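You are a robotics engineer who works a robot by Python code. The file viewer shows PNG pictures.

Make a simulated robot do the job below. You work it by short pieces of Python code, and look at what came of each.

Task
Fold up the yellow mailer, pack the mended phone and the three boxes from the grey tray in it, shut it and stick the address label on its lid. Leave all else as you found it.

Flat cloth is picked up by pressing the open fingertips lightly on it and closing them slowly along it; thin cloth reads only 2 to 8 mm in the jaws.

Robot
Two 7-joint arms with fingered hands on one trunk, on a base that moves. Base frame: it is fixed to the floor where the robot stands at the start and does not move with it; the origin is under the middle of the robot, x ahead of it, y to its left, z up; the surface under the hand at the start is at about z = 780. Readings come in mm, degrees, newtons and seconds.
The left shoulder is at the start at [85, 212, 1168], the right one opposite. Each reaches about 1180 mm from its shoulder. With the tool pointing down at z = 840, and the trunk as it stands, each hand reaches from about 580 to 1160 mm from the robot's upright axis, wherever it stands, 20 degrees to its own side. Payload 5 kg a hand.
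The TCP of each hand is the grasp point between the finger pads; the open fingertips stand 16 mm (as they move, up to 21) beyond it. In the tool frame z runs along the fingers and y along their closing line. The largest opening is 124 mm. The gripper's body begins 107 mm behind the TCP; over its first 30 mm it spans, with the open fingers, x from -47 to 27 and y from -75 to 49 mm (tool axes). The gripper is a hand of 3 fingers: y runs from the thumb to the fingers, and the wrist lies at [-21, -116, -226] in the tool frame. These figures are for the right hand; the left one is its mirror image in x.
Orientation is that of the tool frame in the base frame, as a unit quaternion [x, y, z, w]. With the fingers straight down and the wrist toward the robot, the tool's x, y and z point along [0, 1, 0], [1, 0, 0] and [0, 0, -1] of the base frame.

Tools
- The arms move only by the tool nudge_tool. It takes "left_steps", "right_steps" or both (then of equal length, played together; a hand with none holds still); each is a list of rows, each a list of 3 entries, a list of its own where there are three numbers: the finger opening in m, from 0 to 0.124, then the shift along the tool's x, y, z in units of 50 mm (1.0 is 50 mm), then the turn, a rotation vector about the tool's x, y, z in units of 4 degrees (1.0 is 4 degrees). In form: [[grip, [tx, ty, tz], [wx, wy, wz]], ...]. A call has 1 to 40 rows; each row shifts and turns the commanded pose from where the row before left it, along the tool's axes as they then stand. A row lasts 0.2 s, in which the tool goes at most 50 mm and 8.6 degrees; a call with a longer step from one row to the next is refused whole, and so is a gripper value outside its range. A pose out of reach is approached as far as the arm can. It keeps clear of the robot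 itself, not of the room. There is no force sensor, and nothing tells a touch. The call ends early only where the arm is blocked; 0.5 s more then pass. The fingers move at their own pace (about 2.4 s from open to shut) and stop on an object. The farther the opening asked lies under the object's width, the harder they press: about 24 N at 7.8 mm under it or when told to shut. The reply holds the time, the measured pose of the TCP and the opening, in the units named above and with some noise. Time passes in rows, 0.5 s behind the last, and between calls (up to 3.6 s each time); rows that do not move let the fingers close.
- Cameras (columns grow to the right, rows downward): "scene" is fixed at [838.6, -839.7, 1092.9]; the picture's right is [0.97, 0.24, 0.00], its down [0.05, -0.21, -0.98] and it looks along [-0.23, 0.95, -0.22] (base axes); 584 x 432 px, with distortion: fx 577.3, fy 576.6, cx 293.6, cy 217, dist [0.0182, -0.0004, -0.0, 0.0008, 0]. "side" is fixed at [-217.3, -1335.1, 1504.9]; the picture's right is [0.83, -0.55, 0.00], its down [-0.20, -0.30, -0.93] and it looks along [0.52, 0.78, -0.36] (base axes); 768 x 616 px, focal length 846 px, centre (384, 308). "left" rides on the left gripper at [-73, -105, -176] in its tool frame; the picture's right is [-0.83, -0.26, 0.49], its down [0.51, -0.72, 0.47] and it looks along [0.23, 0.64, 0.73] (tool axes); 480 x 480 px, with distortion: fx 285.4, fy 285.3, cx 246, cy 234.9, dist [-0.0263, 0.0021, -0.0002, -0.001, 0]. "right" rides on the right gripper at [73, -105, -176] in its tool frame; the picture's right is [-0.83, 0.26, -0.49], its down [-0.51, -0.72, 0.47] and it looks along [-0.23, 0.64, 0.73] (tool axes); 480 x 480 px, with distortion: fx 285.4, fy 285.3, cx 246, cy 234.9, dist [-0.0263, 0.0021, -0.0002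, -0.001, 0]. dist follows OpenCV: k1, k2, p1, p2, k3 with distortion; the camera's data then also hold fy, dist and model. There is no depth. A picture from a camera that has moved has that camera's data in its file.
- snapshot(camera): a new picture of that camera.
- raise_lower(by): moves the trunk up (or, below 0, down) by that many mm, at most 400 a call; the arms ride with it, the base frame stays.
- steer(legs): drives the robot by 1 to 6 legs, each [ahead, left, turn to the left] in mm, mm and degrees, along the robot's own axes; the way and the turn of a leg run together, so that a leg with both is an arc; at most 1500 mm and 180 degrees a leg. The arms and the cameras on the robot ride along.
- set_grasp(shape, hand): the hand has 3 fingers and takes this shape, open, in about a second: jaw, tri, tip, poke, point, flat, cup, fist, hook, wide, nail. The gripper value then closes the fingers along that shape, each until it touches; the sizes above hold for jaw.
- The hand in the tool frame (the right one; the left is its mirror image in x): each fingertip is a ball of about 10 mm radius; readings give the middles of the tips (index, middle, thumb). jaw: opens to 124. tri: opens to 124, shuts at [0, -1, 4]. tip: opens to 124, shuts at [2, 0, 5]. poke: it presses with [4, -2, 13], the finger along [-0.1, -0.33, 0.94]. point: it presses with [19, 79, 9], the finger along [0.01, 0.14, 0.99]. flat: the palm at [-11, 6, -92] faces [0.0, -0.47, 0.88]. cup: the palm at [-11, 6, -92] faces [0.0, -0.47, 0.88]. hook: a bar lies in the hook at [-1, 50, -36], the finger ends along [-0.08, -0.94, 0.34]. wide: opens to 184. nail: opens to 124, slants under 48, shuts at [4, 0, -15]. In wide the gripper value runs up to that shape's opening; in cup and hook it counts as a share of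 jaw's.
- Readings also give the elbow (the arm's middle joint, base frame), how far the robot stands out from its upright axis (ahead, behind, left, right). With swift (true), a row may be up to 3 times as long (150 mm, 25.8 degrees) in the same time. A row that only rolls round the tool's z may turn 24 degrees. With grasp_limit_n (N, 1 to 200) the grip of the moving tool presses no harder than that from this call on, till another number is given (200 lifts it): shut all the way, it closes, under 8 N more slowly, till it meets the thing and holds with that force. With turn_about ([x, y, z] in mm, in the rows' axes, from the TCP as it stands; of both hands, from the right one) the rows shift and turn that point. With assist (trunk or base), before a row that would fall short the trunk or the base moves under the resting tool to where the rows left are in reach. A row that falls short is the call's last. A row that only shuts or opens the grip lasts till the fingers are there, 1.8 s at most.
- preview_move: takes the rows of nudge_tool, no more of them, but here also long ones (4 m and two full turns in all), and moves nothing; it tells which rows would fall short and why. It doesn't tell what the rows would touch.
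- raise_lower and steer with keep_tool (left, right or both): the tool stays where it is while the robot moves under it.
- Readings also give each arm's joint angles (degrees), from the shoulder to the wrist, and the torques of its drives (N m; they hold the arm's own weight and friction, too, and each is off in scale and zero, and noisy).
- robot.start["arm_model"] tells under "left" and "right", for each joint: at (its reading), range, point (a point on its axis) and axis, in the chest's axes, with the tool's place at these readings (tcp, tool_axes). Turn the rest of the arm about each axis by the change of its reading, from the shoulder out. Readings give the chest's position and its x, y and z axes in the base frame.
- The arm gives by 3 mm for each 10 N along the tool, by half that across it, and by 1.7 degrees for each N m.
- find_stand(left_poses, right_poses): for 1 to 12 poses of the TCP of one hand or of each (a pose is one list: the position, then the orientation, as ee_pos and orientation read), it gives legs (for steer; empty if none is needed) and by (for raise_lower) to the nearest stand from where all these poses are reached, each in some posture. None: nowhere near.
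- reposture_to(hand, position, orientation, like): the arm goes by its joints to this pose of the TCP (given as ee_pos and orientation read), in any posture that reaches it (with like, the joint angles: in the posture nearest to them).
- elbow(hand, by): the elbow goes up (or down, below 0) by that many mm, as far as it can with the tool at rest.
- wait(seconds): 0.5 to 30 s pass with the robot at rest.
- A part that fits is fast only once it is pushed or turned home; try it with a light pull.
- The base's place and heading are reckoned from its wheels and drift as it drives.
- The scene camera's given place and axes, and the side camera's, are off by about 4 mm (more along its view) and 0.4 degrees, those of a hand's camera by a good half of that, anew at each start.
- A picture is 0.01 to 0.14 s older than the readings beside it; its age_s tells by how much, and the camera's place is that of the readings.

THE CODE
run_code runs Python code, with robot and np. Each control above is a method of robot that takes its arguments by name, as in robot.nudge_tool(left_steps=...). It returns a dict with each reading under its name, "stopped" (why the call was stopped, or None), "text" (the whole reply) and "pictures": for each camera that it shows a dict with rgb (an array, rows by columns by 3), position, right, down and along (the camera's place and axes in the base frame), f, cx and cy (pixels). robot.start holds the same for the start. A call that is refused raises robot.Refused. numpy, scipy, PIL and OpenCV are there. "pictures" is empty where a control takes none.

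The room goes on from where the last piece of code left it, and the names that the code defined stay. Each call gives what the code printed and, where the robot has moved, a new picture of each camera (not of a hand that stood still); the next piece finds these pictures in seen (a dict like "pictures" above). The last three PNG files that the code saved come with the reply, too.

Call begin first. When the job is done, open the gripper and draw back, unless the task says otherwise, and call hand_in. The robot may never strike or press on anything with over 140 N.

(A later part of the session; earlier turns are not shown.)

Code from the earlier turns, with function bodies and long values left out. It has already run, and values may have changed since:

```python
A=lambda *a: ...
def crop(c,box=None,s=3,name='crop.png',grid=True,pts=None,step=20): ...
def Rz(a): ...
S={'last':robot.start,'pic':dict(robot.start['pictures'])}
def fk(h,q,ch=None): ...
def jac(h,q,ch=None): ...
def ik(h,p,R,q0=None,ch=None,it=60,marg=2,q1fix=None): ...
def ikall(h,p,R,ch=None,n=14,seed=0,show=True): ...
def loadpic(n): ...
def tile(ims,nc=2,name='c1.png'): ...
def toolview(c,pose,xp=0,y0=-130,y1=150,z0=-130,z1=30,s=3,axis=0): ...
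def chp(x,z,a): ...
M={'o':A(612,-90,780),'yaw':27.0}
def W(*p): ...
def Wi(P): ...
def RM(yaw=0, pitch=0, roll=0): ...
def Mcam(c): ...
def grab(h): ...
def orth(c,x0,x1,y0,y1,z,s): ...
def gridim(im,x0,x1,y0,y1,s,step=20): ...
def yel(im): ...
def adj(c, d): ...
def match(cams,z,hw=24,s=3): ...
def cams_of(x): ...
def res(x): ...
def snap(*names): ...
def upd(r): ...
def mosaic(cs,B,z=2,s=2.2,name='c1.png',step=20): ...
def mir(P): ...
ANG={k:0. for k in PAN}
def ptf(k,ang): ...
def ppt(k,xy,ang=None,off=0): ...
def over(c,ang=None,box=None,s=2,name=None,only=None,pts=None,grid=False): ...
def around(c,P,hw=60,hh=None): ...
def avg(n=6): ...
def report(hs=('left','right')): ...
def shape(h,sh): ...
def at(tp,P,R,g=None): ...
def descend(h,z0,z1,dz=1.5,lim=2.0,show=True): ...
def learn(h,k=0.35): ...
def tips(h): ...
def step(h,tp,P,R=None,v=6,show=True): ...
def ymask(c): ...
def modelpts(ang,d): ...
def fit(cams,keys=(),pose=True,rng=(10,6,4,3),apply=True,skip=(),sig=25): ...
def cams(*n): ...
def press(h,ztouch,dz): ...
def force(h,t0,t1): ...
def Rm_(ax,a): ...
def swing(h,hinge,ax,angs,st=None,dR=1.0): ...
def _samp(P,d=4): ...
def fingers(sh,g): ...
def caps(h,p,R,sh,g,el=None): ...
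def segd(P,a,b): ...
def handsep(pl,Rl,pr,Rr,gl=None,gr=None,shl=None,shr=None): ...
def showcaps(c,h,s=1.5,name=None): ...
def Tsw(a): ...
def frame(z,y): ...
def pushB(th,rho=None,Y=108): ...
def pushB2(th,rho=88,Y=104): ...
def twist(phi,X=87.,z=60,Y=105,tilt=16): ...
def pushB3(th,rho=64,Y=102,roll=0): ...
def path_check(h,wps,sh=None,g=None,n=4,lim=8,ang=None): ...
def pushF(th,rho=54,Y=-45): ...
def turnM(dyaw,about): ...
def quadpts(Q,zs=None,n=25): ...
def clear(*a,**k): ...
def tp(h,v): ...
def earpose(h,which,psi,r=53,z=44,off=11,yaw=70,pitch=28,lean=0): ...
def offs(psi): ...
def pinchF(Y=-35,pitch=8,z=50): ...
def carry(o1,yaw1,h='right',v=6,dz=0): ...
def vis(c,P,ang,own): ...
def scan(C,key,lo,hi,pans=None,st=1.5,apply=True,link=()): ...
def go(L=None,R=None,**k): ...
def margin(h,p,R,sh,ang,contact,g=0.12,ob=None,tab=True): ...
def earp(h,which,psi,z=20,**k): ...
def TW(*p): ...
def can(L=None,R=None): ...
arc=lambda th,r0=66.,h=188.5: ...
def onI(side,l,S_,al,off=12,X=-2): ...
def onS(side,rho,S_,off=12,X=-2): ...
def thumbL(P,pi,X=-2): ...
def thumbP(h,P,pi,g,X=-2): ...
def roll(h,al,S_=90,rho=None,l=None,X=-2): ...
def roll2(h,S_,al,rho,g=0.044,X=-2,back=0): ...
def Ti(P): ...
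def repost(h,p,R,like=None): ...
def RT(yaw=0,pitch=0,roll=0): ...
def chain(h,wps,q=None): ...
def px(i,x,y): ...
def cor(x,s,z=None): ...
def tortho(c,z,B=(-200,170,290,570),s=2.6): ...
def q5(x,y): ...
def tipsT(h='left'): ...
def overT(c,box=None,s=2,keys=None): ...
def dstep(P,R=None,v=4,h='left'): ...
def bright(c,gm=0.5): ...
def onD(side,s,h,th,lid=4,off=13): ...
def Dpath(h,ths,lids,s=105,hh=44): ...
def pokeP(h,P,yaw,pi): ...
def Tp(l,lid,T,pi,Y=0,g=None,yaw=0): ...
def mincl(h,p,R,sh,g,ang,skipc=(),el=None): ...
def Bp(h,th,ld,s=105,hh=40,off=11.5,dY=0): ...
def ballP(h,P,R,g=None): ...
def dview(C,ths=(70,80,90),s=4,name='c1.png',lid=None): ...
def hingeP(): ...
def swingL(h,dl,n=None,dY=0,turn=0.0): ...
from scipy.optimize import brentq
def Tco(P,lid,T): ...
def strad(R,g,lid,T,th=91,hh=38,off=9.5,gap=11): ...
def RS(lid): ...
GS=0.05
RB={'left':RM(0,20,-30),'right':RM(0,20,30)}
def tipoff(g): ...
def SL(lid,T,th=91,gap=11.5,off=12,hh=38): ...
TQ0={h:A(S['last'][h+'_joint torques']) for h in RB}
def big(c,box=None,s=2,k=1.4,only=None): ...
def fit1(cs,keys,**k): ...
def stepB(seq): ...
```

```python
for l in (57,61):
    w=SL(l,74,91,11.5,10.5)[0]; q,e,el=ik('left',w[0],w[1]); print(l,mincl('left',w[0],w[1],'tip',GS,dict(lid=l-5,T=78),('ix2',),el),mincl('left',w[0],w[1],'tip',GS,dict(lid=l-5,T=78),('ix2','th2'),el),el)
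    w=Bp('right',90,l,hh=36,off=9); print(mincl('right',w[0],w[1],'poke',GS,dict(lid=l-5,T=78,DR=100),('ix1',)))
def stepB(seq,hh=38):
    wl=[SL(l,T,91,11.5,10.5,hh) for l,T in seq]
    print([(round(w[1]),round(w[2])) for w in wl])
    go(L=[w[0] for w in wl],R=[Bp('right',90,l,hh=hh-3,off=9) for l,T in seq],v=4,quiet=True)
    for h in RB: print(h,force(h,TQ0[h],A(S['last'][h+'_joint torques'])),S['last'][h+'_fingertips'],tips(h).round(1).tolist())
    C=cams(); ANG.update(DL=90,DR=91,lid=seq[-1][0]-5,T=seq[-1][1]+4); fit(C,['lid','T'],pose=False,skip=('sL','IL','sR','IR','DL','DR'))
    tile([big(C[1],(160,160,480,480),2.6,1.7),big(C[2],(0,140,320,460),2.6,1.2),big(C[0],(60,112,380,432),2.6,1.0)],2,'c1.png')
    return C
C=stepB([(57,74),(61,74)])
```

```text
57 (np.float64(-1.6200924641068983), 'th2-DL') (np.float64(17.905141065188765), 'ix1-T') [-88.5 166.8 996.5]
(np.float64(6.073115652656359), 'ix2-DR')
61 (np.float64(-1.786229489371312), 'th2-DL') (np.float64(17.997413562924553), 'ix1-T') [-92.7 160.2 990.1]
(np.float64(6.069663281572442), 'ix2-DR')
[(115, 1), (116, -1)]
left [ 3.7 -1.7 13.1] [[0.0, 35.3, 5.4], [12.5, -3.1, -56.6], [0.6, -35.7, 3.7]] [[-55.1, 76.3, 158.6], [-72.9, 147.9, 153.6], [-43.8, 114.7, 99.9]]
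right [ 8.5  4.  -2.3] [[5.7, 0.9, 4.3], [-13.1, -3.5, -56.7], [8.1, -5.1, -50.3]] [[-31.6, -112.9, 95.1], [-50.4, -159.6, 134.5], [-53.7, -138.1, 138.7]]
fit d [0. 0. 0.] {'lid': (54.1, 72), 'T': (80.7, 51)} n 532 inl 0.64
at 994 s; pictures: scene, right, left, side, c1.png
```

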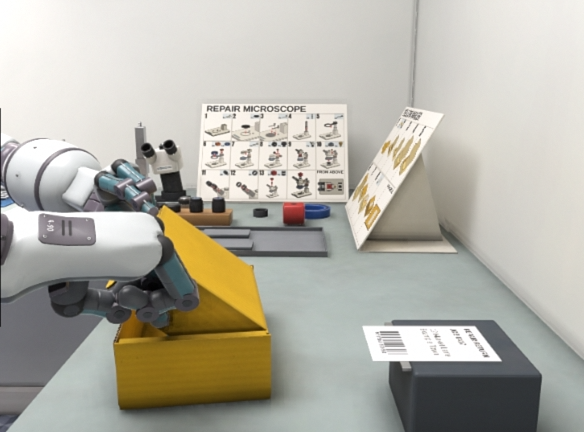

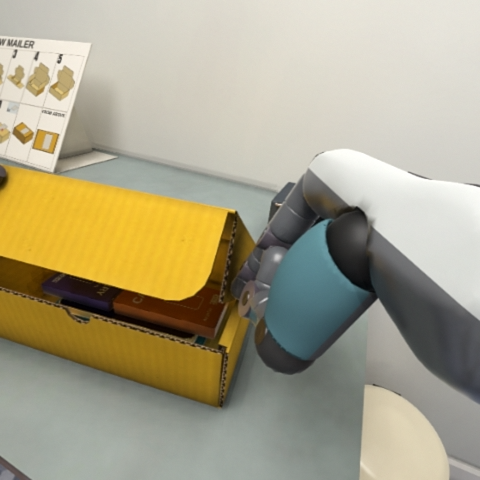

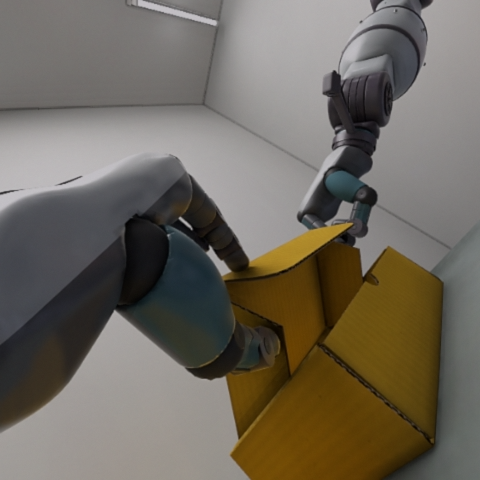

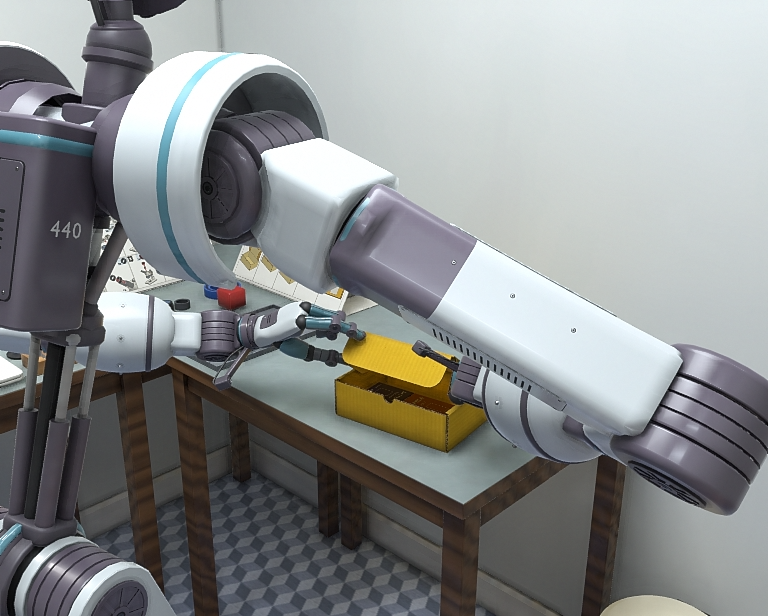

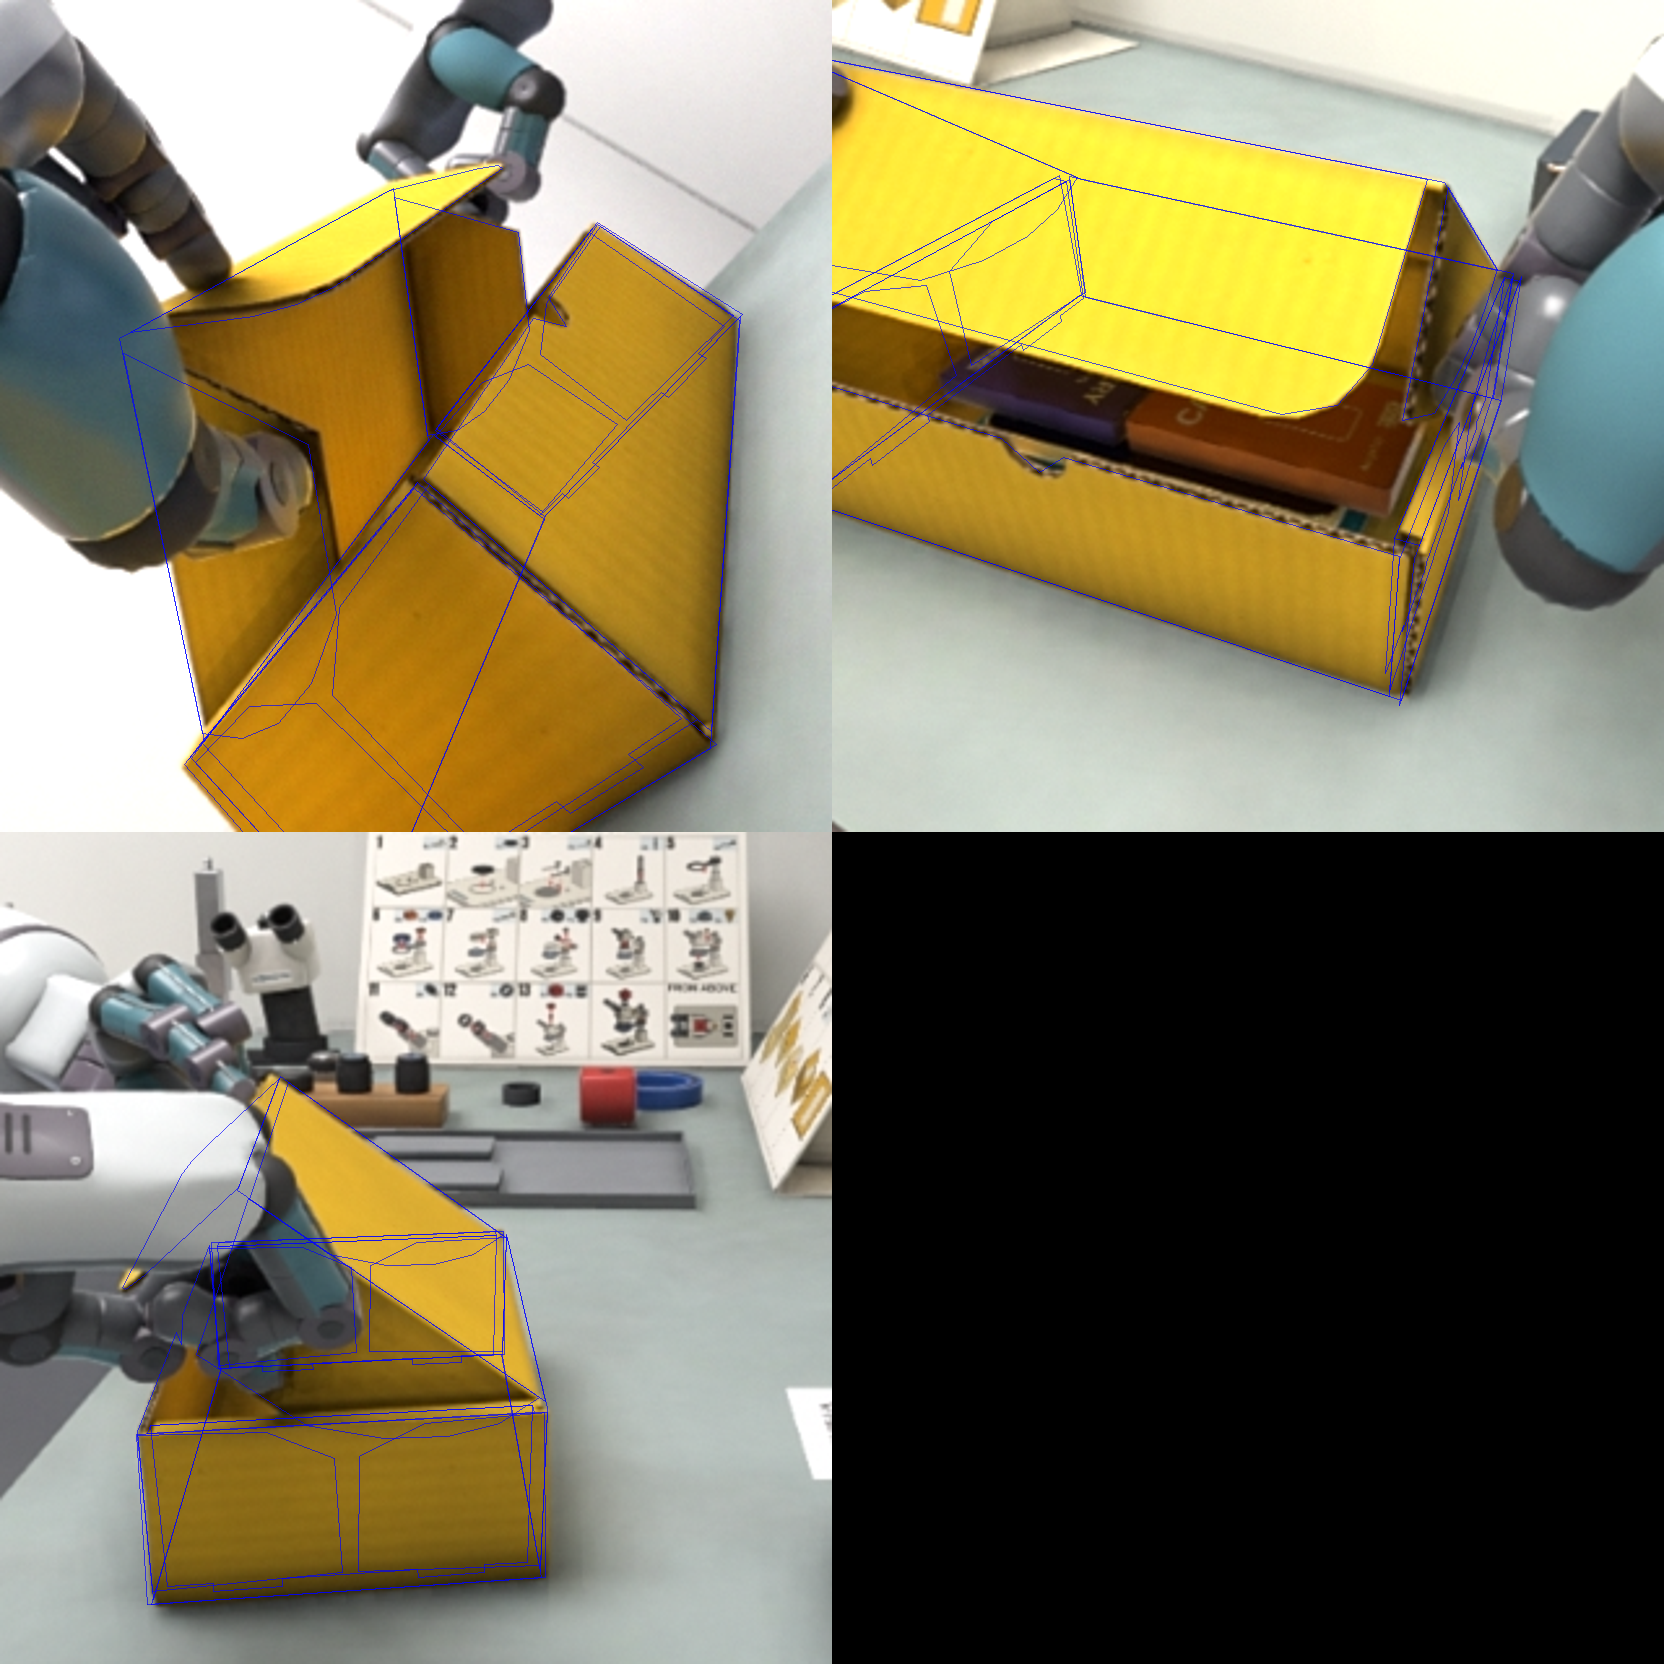

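```python
def rel(h,d,R=None,g=None): return (S[h][0]+Rz(M['yaw'])@A(d),R,g)
go(L=rel('left',(0,7,0)),R=rel('right',(0,-7,0)),v=3,quiet=True)
go(R=rel('right',(0,-30,10)),v=15,quiet=True)
go(L=rel('left',(2,2,9)),v=3,quiet=True)
def lookC(keys=('lid','T'),pose=False,bl=(160,160,480,480),br=(0,140,320,460)):
    C=cams(); fit(C,list(keys),pose=pose,skip=('sL','IL','sR','IR','DL','DR'))
    tile([big(C[1],bl,832/(bl[2]-bl[0]),1.7),big(C[2],br,832/(br[2]-br[0]),1.0),big(C[0],(60,112,380,432),2.6,1.0)],2,'c1.png'); return C
ANG.update(lid=51,T=76); C=lookC(); print(tips('left'),S['last']['left_fingertips'])
```

```text
fit d [0. 0. 0.] {'lid': (52.2, 67), 'T': (71.2, 39)} n 458 inl 0.5
[[-49.7  83.5 165.7]
 [-67.9 155.  161.3]
 [-39.9 121.2 107.6]] [[0.2, 34.8, 5.6], [12.5, -3.1, -56.6], [-0.2, -35.1, 3.6]]
at 997 s; pictures: scene, right, left, side, c1.png
```

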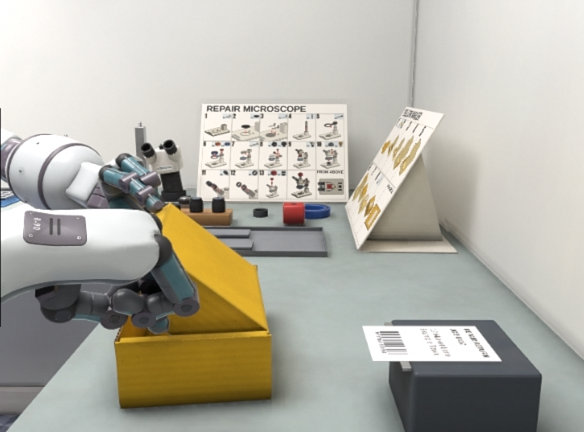

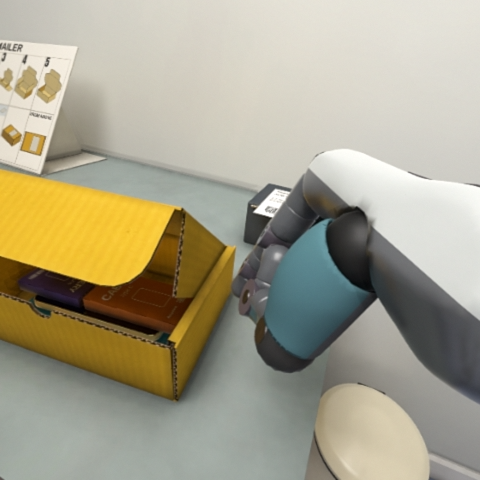

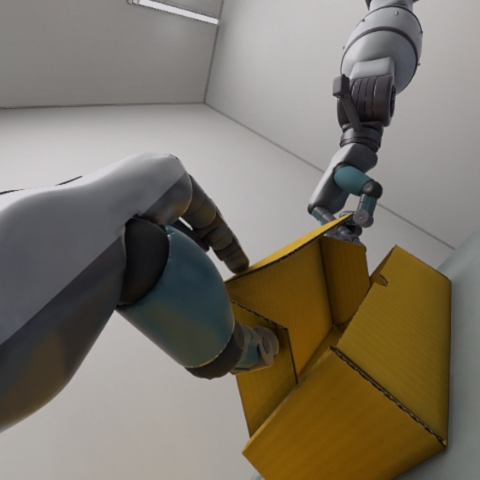

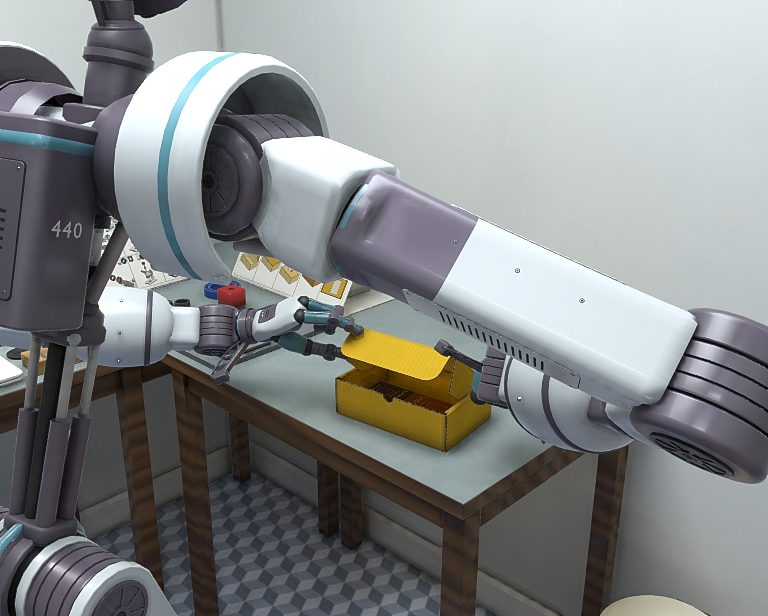

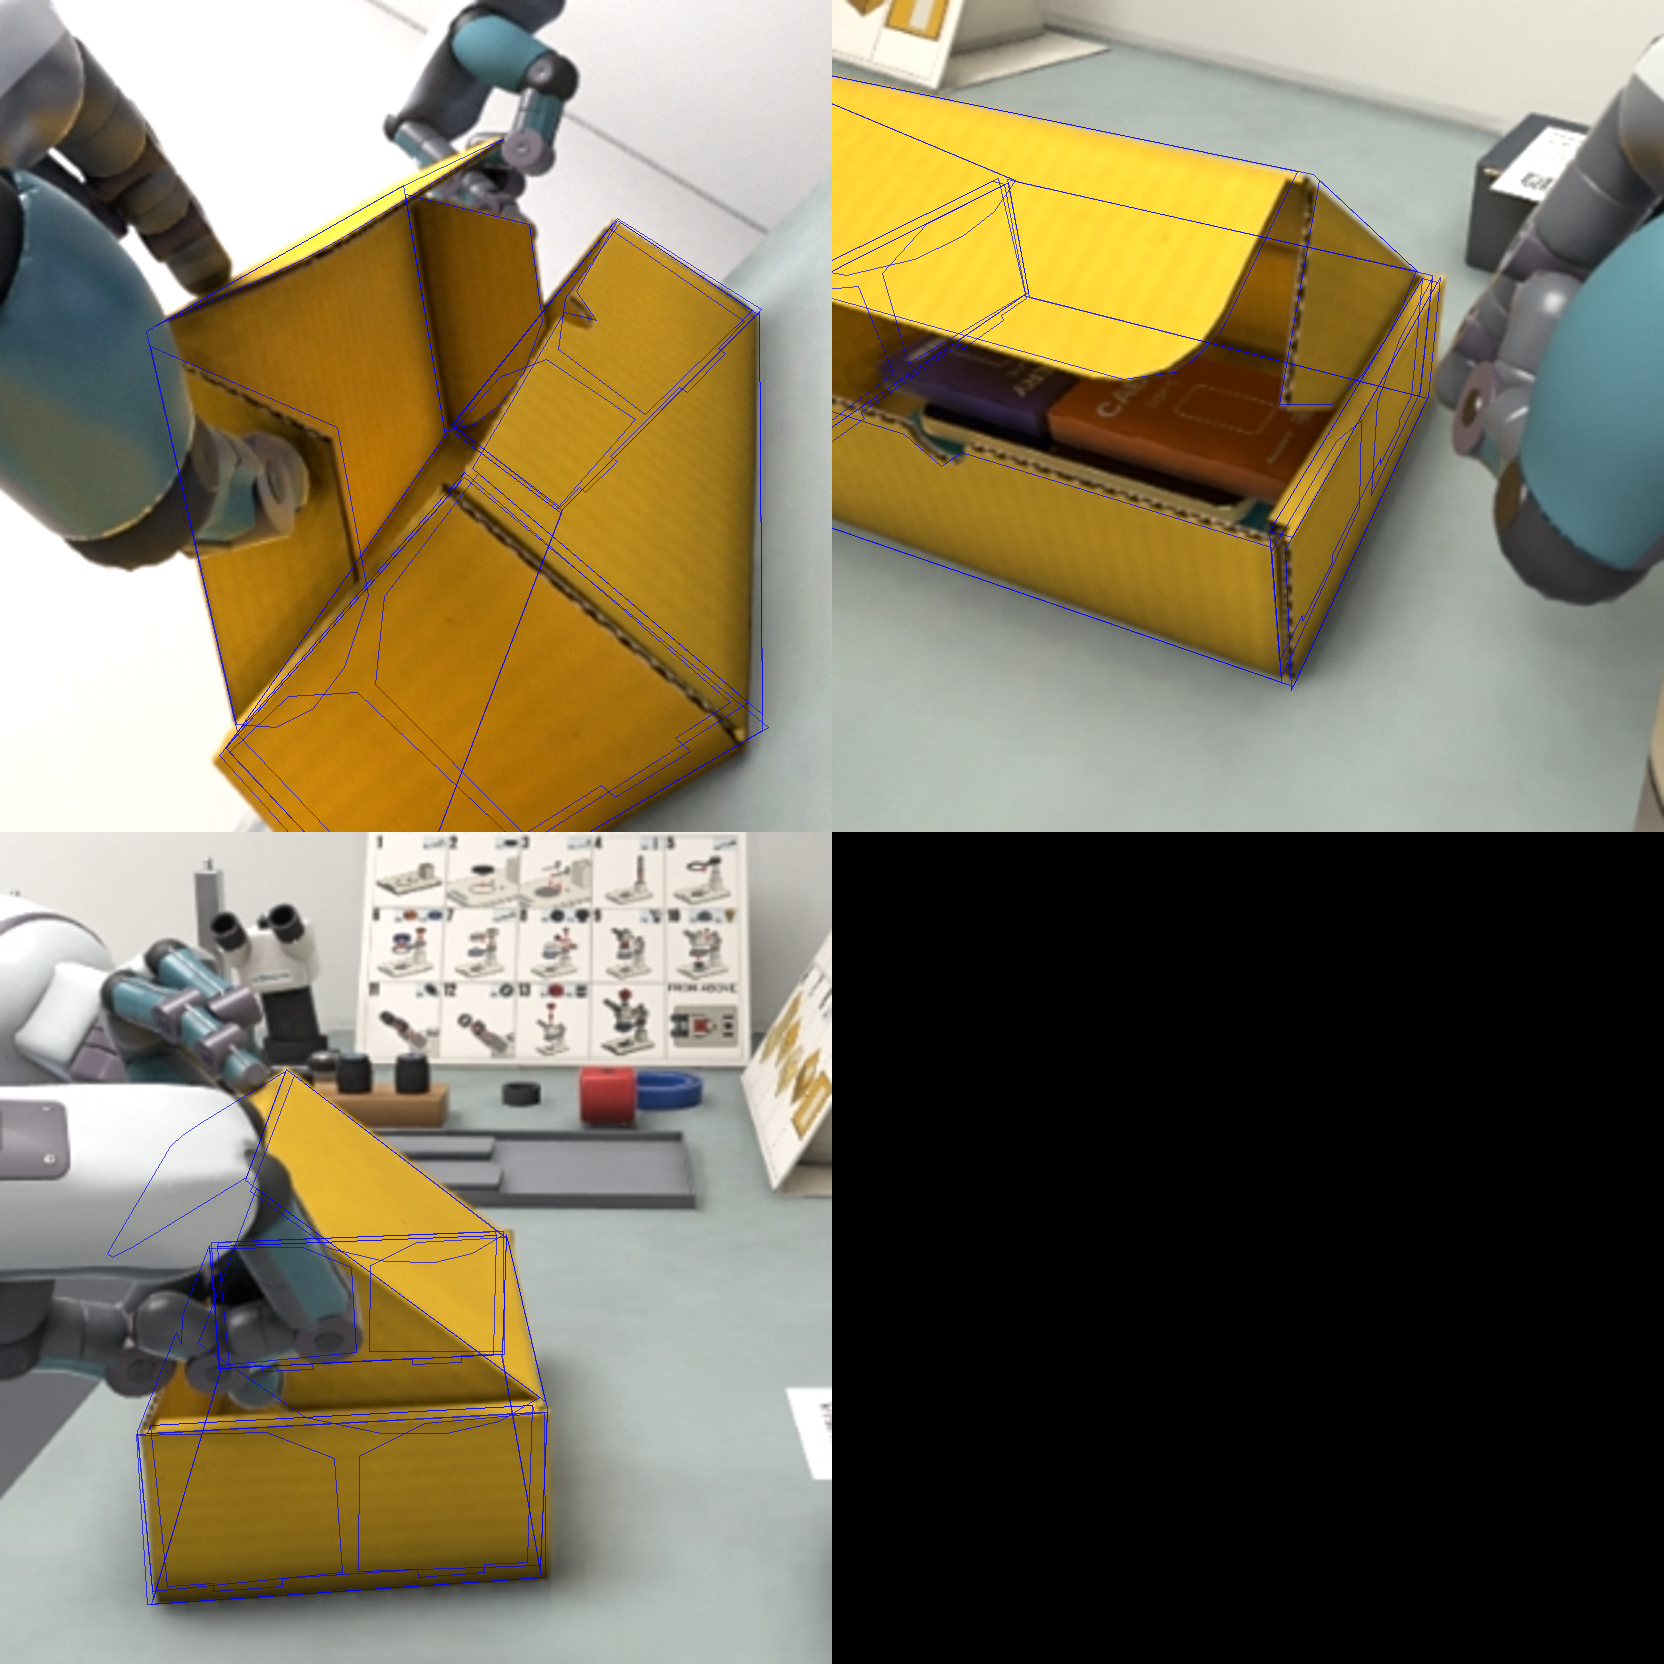

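```python
go(L=rel('left',(0,3,7)),v=3,quiet=True)
go(L=rel('left',(0,5,7)),v=3,quiet=True)
upd(robot.wait(seconds=1.0))
M['o']=W(1,4,0); C=lookC(pose=True); print(tips('left'),S['last']['left_fingertips'],M)
```

```text
fit d [ 1.8 -4.3 -0.7] {'lid': (46.3, 60), 'T': (23.6, 52)} n 504 inl 0.66
[[-53.2  93.6 178.4]
 [-71.9 164.2 173.9]
 [-42.5 130.8 119.2]] [[0.0, 34.7, 4.8], [12.5, -3.1, -56.6], [0.0, -36.0, 4.4]] {'o': array([ 578.2, -227.7,  780. ]), 'yaw': np.float64(20.925384472622216)}
at 1000 s; pictures: scene, left, side, c1.png
```

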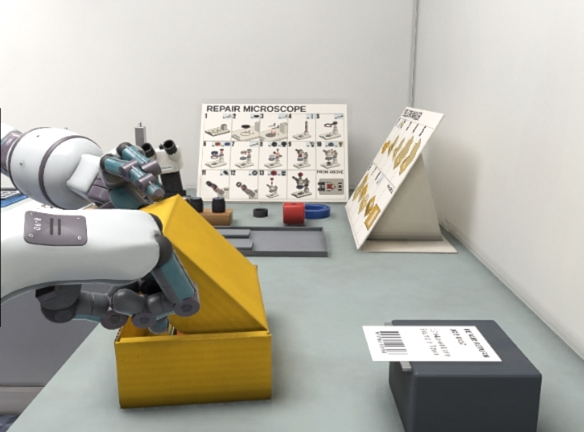

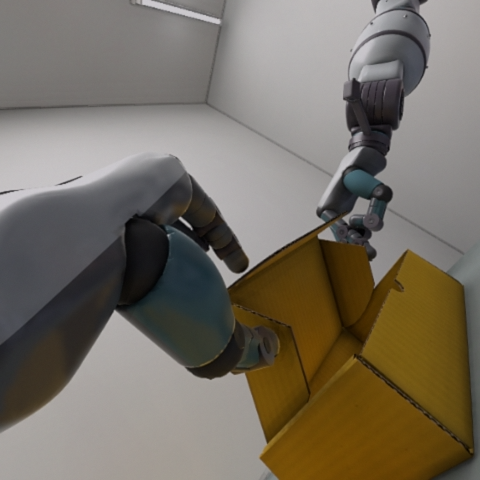

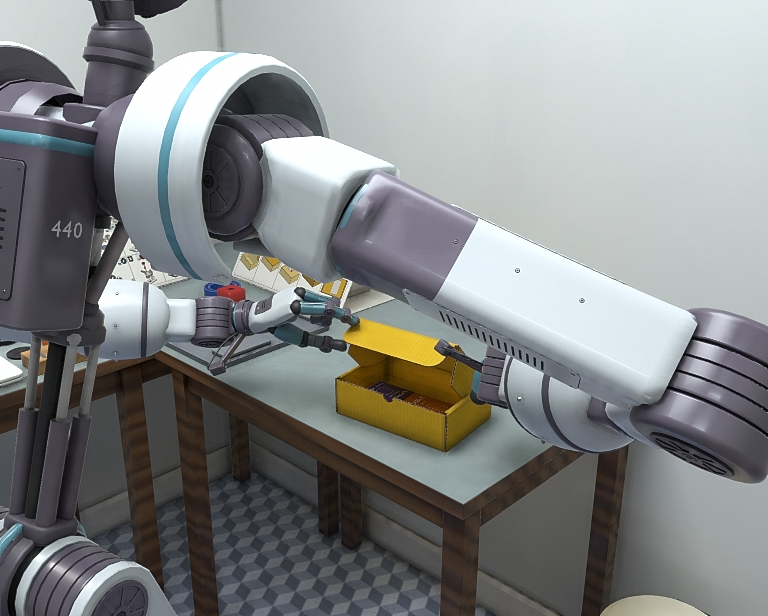

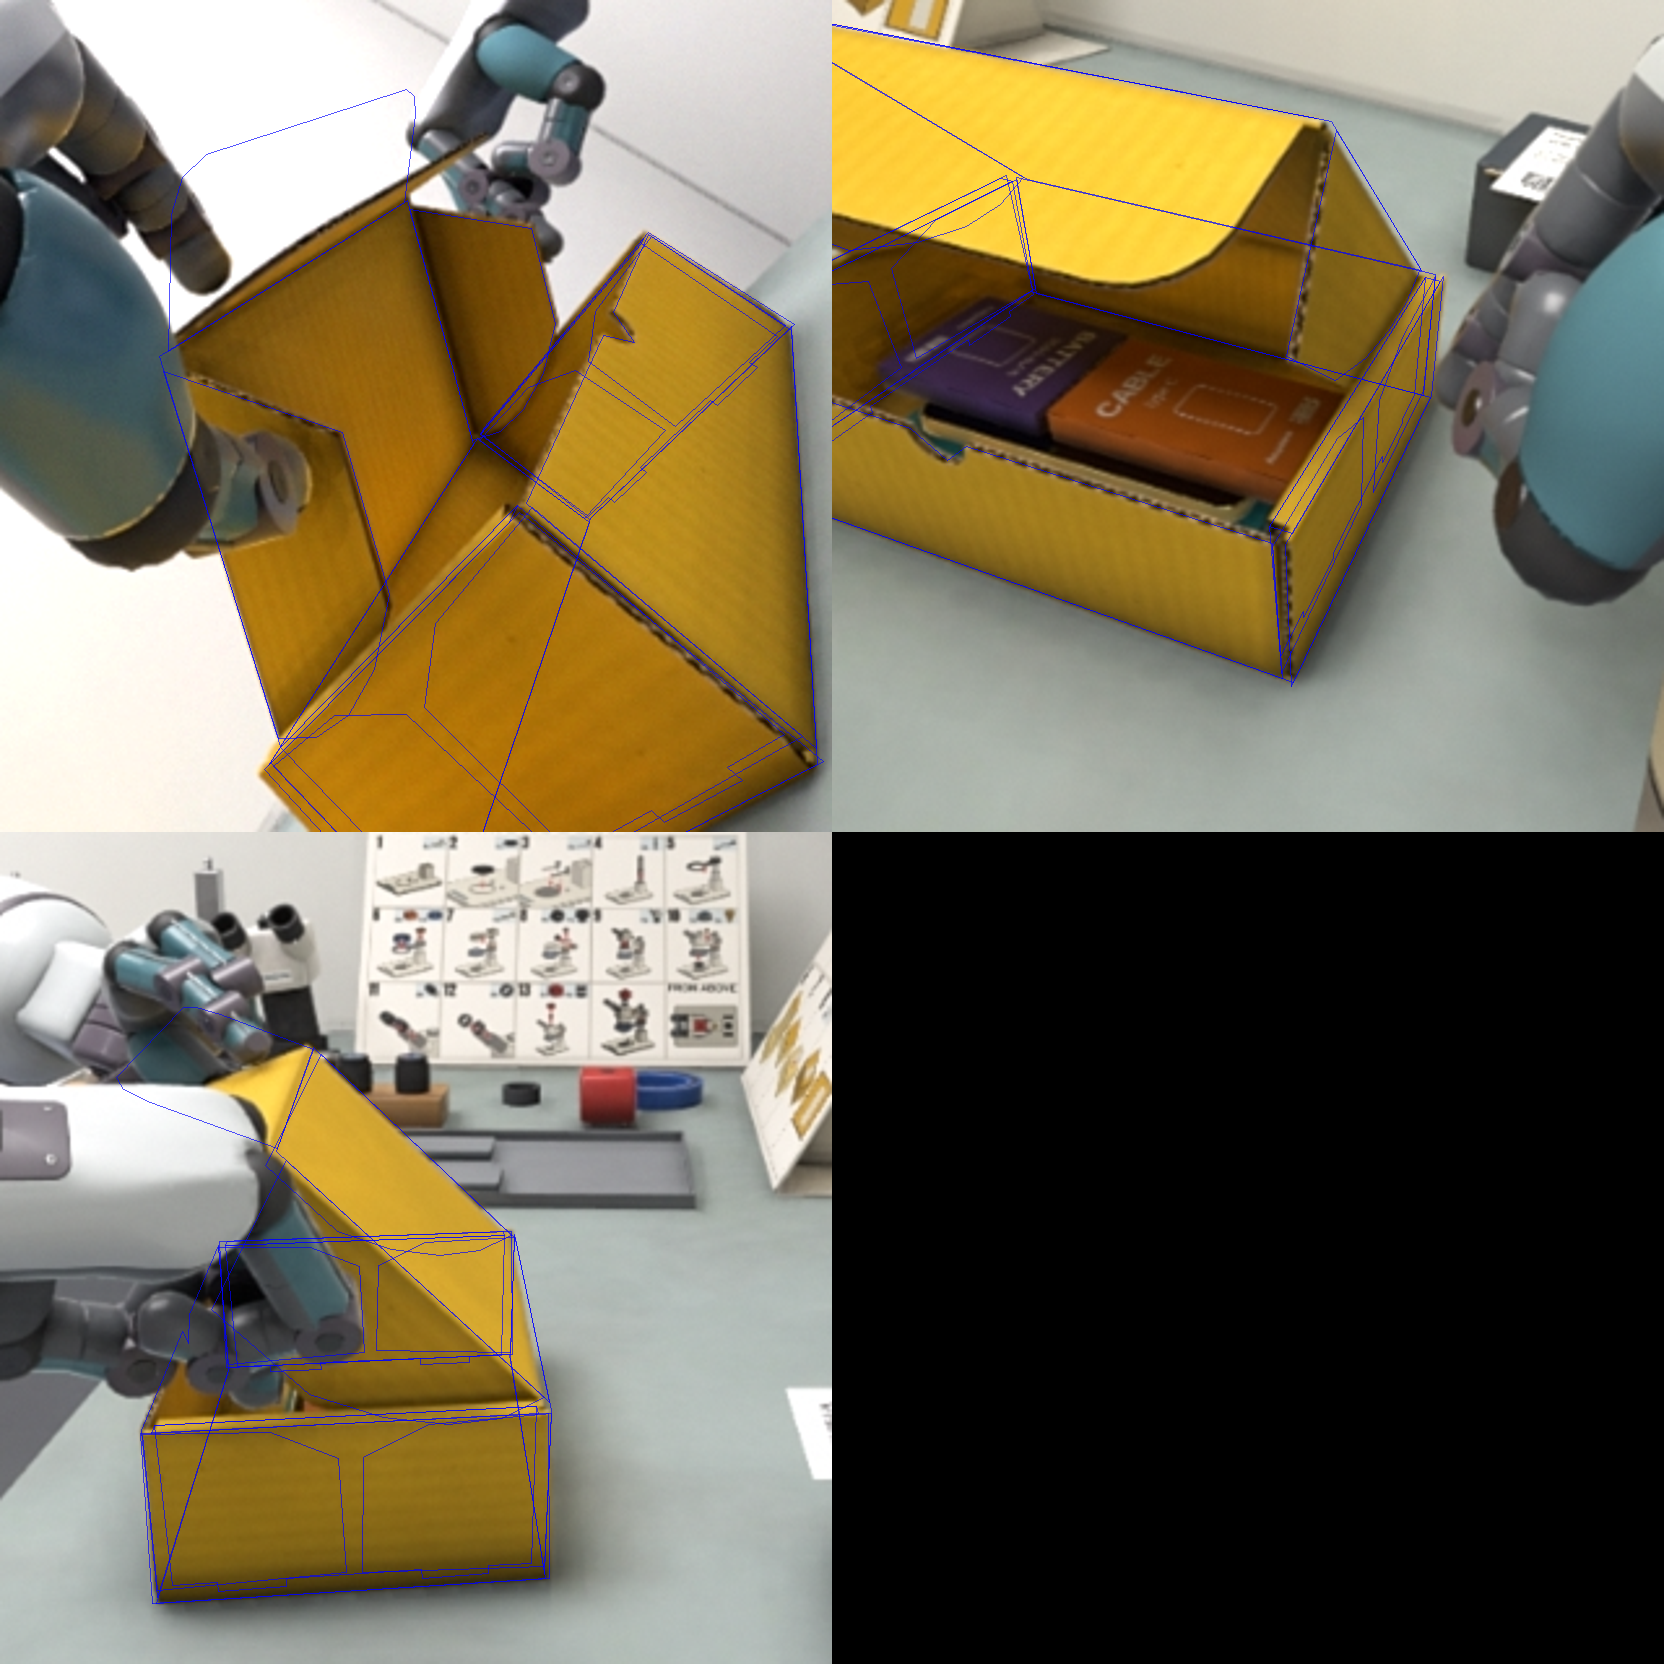

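```python
ANG['T']=66
sc_a=C[0]; la=C[1]
fit(C,['lid'],skip=('sL','IL','sR','IR','DL','DR','T')); 
upd(robot.wait(seconds=5.0)); C=cams()
fit(C,['lid'],pose=False,skip=('sL','IL','sR','IR','DL','DR','T'))
print(scan(C,'T',55,80))
tile([crop(sc_a,(140,170,300,330),5,None,False),crop(C[0],(140,170,300,330),5,None,False)],2,'c1.png')
```

```text
fit d [-0.  0.  0.] {'lid': (46.3, 60)} n 448 inl 0.63
fit d [ 0.  0. -0.] {'lid': (46.3, 61)} n 464 inl 0.62
scan T 67.0 score 21.6 med 8.4
None
at 1005 s; pictures: scene, side, c1.png
```

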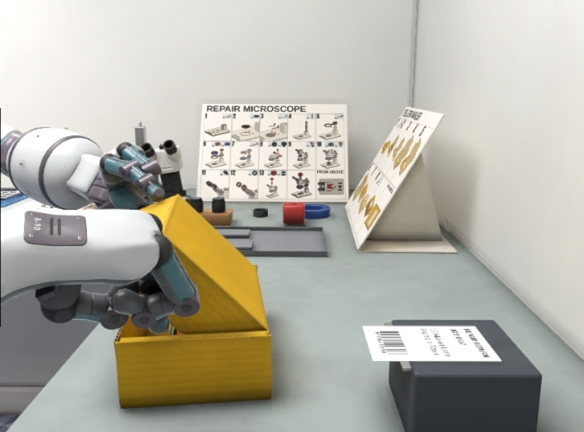

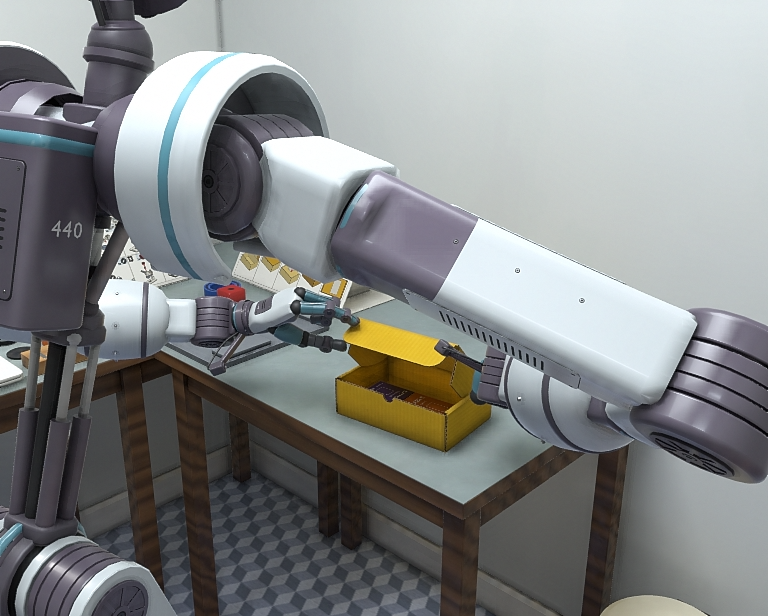

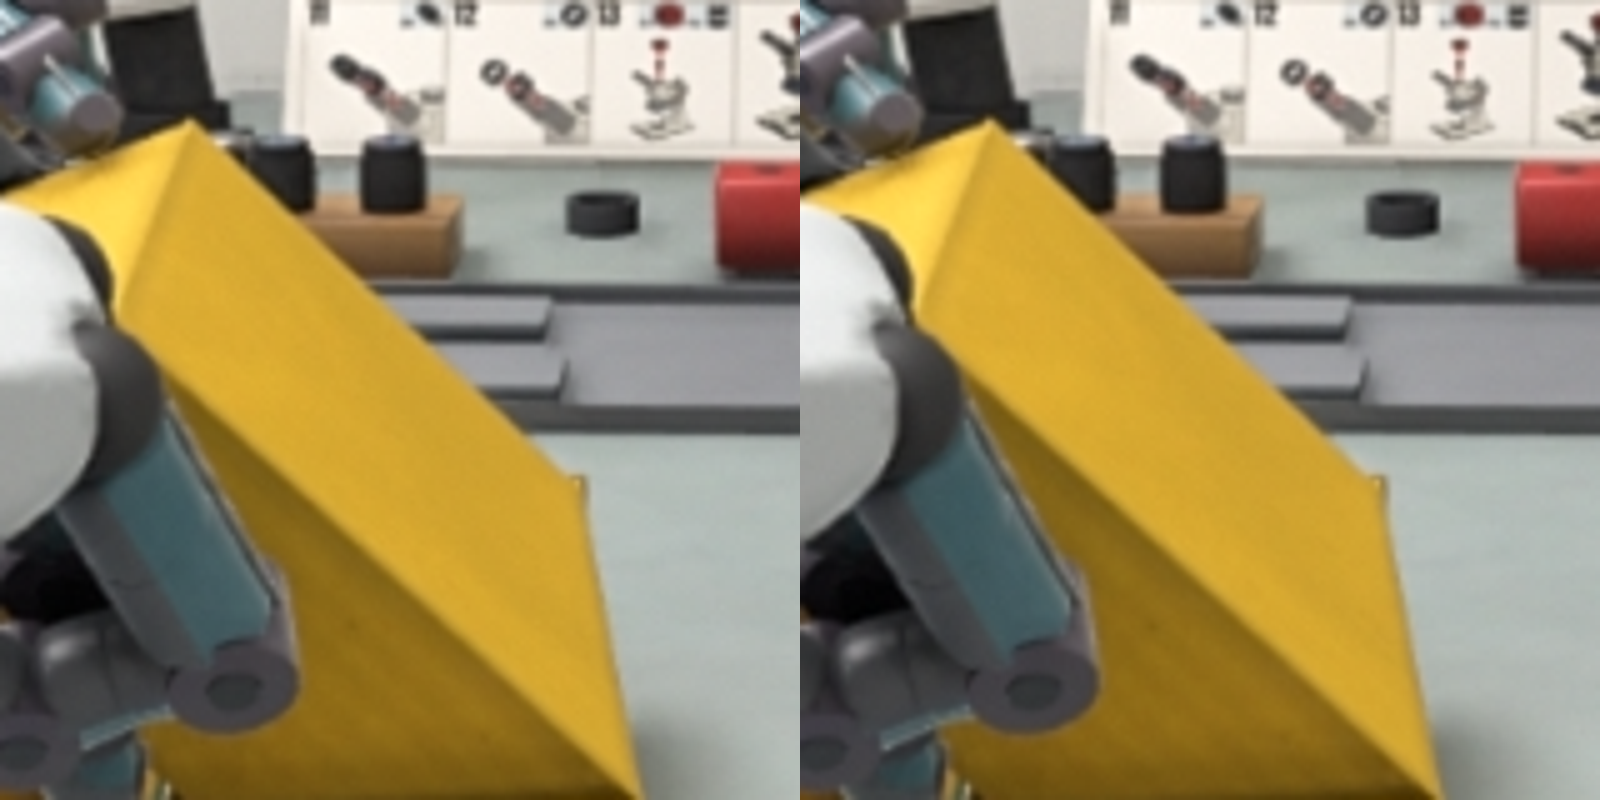

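```python
print('gap',Tco(tips('left')[0],ANG['lid'],ANG['T']))
go(L=rel('left',(0,5,12)),v=4,quiet=True)
C=cams(); fit(C,['lid'],skip=('sL','IL','sR','IR','DL','DR','T'))
GC=0.038
def tipoff2(g): return A(0,-(g*500+9.5),3.4),A(-1.5,g*500+9,4.8)
def Lco(P,lid):
    a=dict(ANG,lid=lid); o=ppt('lid',(143.,0.),a); e=ppt('lid',(144.,0.),a)-o; nn=ppt('lid',(143.,0.),a,-1)-o
    return (P-o)@e,(P-o)@nn
def tuck(lid,T,l=38,Y=10,g=GC,gap=12,off=11,yaw=0):
    tt,ti=tipoff2(g); Pt=ppt('T',(287.+l,Y),dict(ANG,lid=lid,T=T),-off)
    f=lambda pi: Lco(Pt+Rz(-M['yaw'])@RM(yaw,pi)@(ti-tt),lid)[1]-gap
    pi=brentq(f,-40,max(0,lid-2)+0.0 if False else lid-2.5)
    R=RM(yaw,pi); return at(tt,Pt,R,g),pi,Lco(Pt+Rz(-M['yaw'])@R@(ti-tt),lid)[0]
q=None
for lid,T in ((46,67),(48,80),(54,92),(62,103),(67,103),(72,102)):
    w,pi,u=tuck(lid,T); q,e,el=ik('left',w[0],w[1],q)
    mc=mincl('left',w[0],w[1],'tip',GC,dict(lid=lid,T=T),('ix2','th2'),el); m2=mincl('left',w[0],w[1],'tip',GC,dict(lid=lid,T=T),(),el)
    print(lid,T,'pi %.0f u %.0f'%(pi,u),'%.0f %s'%mc,'%.0f %s'%m2,q.round(0),round(e),el.round(0),Wi(w[0]),'tip',ppt('T',(351.,0),dict(ANG,lid=lid,T=T)))
for yaw in (20,40,60):
  for pi in (0,15):
    for ro in (-15,0,15):
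        R=RM(yaw,pi,ro); w=ballP('right',A(88,10,56),R); q,e,el=ik('right',w[0],w[1])
        print(yaw,pi,ro,'%.0f %s'%mincl('right',w[0],w[1],'poke',0,dict(lid=46,T=67),('ix2',),el),q.round(0),round(e),el.round(0),handsep(*tuck(48,80)[0][:2],w[0],w[1],GC,0,'tip','poke'),handsep(*tuck(67,103)[0][:2],w[0],w[1],GC,0,'tip','poke'))
```

```text
gap (np.float64(26.770616859473048), np.float64(15.10954928610511))
fit d [-0.2 -0.2 -0. ] {'lid': (46.3, 63)} n 442 inl 0.62
46 67 pi 4 u 132 21 ix1-lid -0 th2-T [  48.   11.  -53.  124.    0. -105.   49.] 0 [144.  -7. 926.] [-33.4  10.  176.7] tip [-82.1   0.  151.9]
48 80 pi 14 u 131 19 ix1-lid -0 th2-T [ 45.  15. -58. 126. -10. -98.  53.] 0 [112.   7. 918.] [-36.2  10.  168. ] tip [-77.8   0.  133.7]
54 92 pi 26 u 128 18 ix1-lid -0 th2-T [ 42.  19. -65. 127. -25. -88.  58.] 0 [ 70.  21. 909.] [-43.   10.  151.1] tip [-73.8   0.  108.1]
62 103 pi 37 u 123 17 md1-T -0 th2-T [ 39.  22. -70. 125. -40. -80.  66.] 0 [ 32.  27. 903.] [-48.1  10.  129.8] tip [-66.3   0.   82. ]
67 103 pi 42 u 123 17 md1-T -0 th2-T [ 37.  23. -72. 123. -48. -77.  70.] 0 [ 16.  29. 900.] [-52.9  10.  118.7] tip [-66.8   0.   69.4]
72 102 pi 46 u 123 17 md1-T -0 th2-T [ 36.  24. -74. 121. -55. -74.  76.] 0 [  2.  29. 898.] [-57.2  10.  107.4] tip [-67.3   0.   57. ]
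20 0 -15 -15 th0-lid [ 62.  40. -67. 111.  19. -79.  47.] 0 [ 519. -680. 1060.] (-72, 'palm', 'w6') (11, 'palm', 'cam')
20 0 0 -8 th0-lid [ 63.  46. -67. 110.  31. -64.  51.] 0 [ 520. -721. 1085.] (-20, 'palm', 'cam') (13, 'palm', 'cam')
20 0 15 -5 th0-lid [ 65.  51. -70. 107.  44. -48.  52.] 0 [ 521. -754. 1114.] (-19, 'ix0', 'cam') (35, 'palm', 'cam')
20 15 -15 -20 th0-lid [ 53.  42. -63. 116.  -1. -71.  54.] 0 [ 478. -716. 1027.] (-43, 'th0', 'w6') (-43, 'palm', 'w6')
20 15 0 -20 th0-lid [ 53.  48. -63. 115.  10. -55.  59.] 0 [ 482. -757. 1057.] (-34, 'th0', 'cam') (-35, 'palm', 'cam')
20 15 15 -19 th0-lid [ 56.  53. -66. 111.  21. -37.  63.] 0 [ 488. -787. 1090.] (9, 'th0', 'cam') (-4, 'palm', 'cam')
40 0 -15 -12 th0-lid [ 67.  46. -73. 111.  28. -62.  32.] 0 [ 533. -713. 1101.] (-34, 'palm', 'w6') (-23, 'md0', 'cam')
40 0 0 -2 th0-lid [ 73.  50. -77. 107.  46. -49.  31.] 0 [ 544. -732. 1138.] (-8, 'palm', 'cam') (14, 'ix0', 'cam')
40 0 15 3 th1-lid [ 81.  52. -88. 101.  71. -35.  22.] 0 [ 559. -738. 1181.] (13, 'palm', 'cam') (57, 'ix0', 'cam')
40 15 -15 -19 th0-lid [ 58.  50. -69. 115.  10. -50.  42.] 0 [ 498. -758. 1080.] (-17, 'ix1', 'palm') (-16, 'palm', 'cam')
40 15 0 -18 th0-lid [ 66.  54. -77. 111.  27. -34.  43.] 0 [ 518. -775. 1128.] (14, 'th0', 'cam') (2, 'palm', 'cam')
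40 15 15 -14 th0-lid [  85.   56. -100.  104.   49.  -13.   41.] 0 [ 554. -764. 1204.] (54, 'ix0', 'cam') (47, 'palm', 'cam')
60 0 -15 -5 th0-lid [ 78.  50. -85. 109.  43. -45.  13.] 0 [ 556. -727. 1161.] (0, 'ix0', 'palm') (-3, 'palm', 'cam')
60 0 0 3 ix1-B [ 89.  50. -97. 102.  71. -35.   3.] 0 [ 577. -716. 1211.] (20, 'palm', 'cam') (42, 'palm', 'cam')
60 0 15 7 ix1-B [  96.   47. -107.   93.  109.  -31.  -21.] 0 [ 591. -693. 1243.] (46, 'palm', 'cam') (88, 'ix0', 'cam')
60 15 -15 -20 th0-lid [ 75.  55. -87. 111.  25. -27.  29.] 0 [ 536. -769. 1161.] (6, 'ix1', 'palm') (29, 'palm', 'cam')
60 15 0 -9 th0-lid [ 101.   51. -119.  103.   50.   -6.   28.] 0 [ 585. -725. 1271.] (43, 'ix1', 'palm') (56, 'palm', 'cam')
60 15 15 1 th1-lid [ 114.   41. -141.   94.   33.   18.   64.] 0 [ 609. -651. 1336.] (78, 'ix1', 'palm') (91, 'ix2', 'th0')
at 1007 s; pictures: scene, left, side
```

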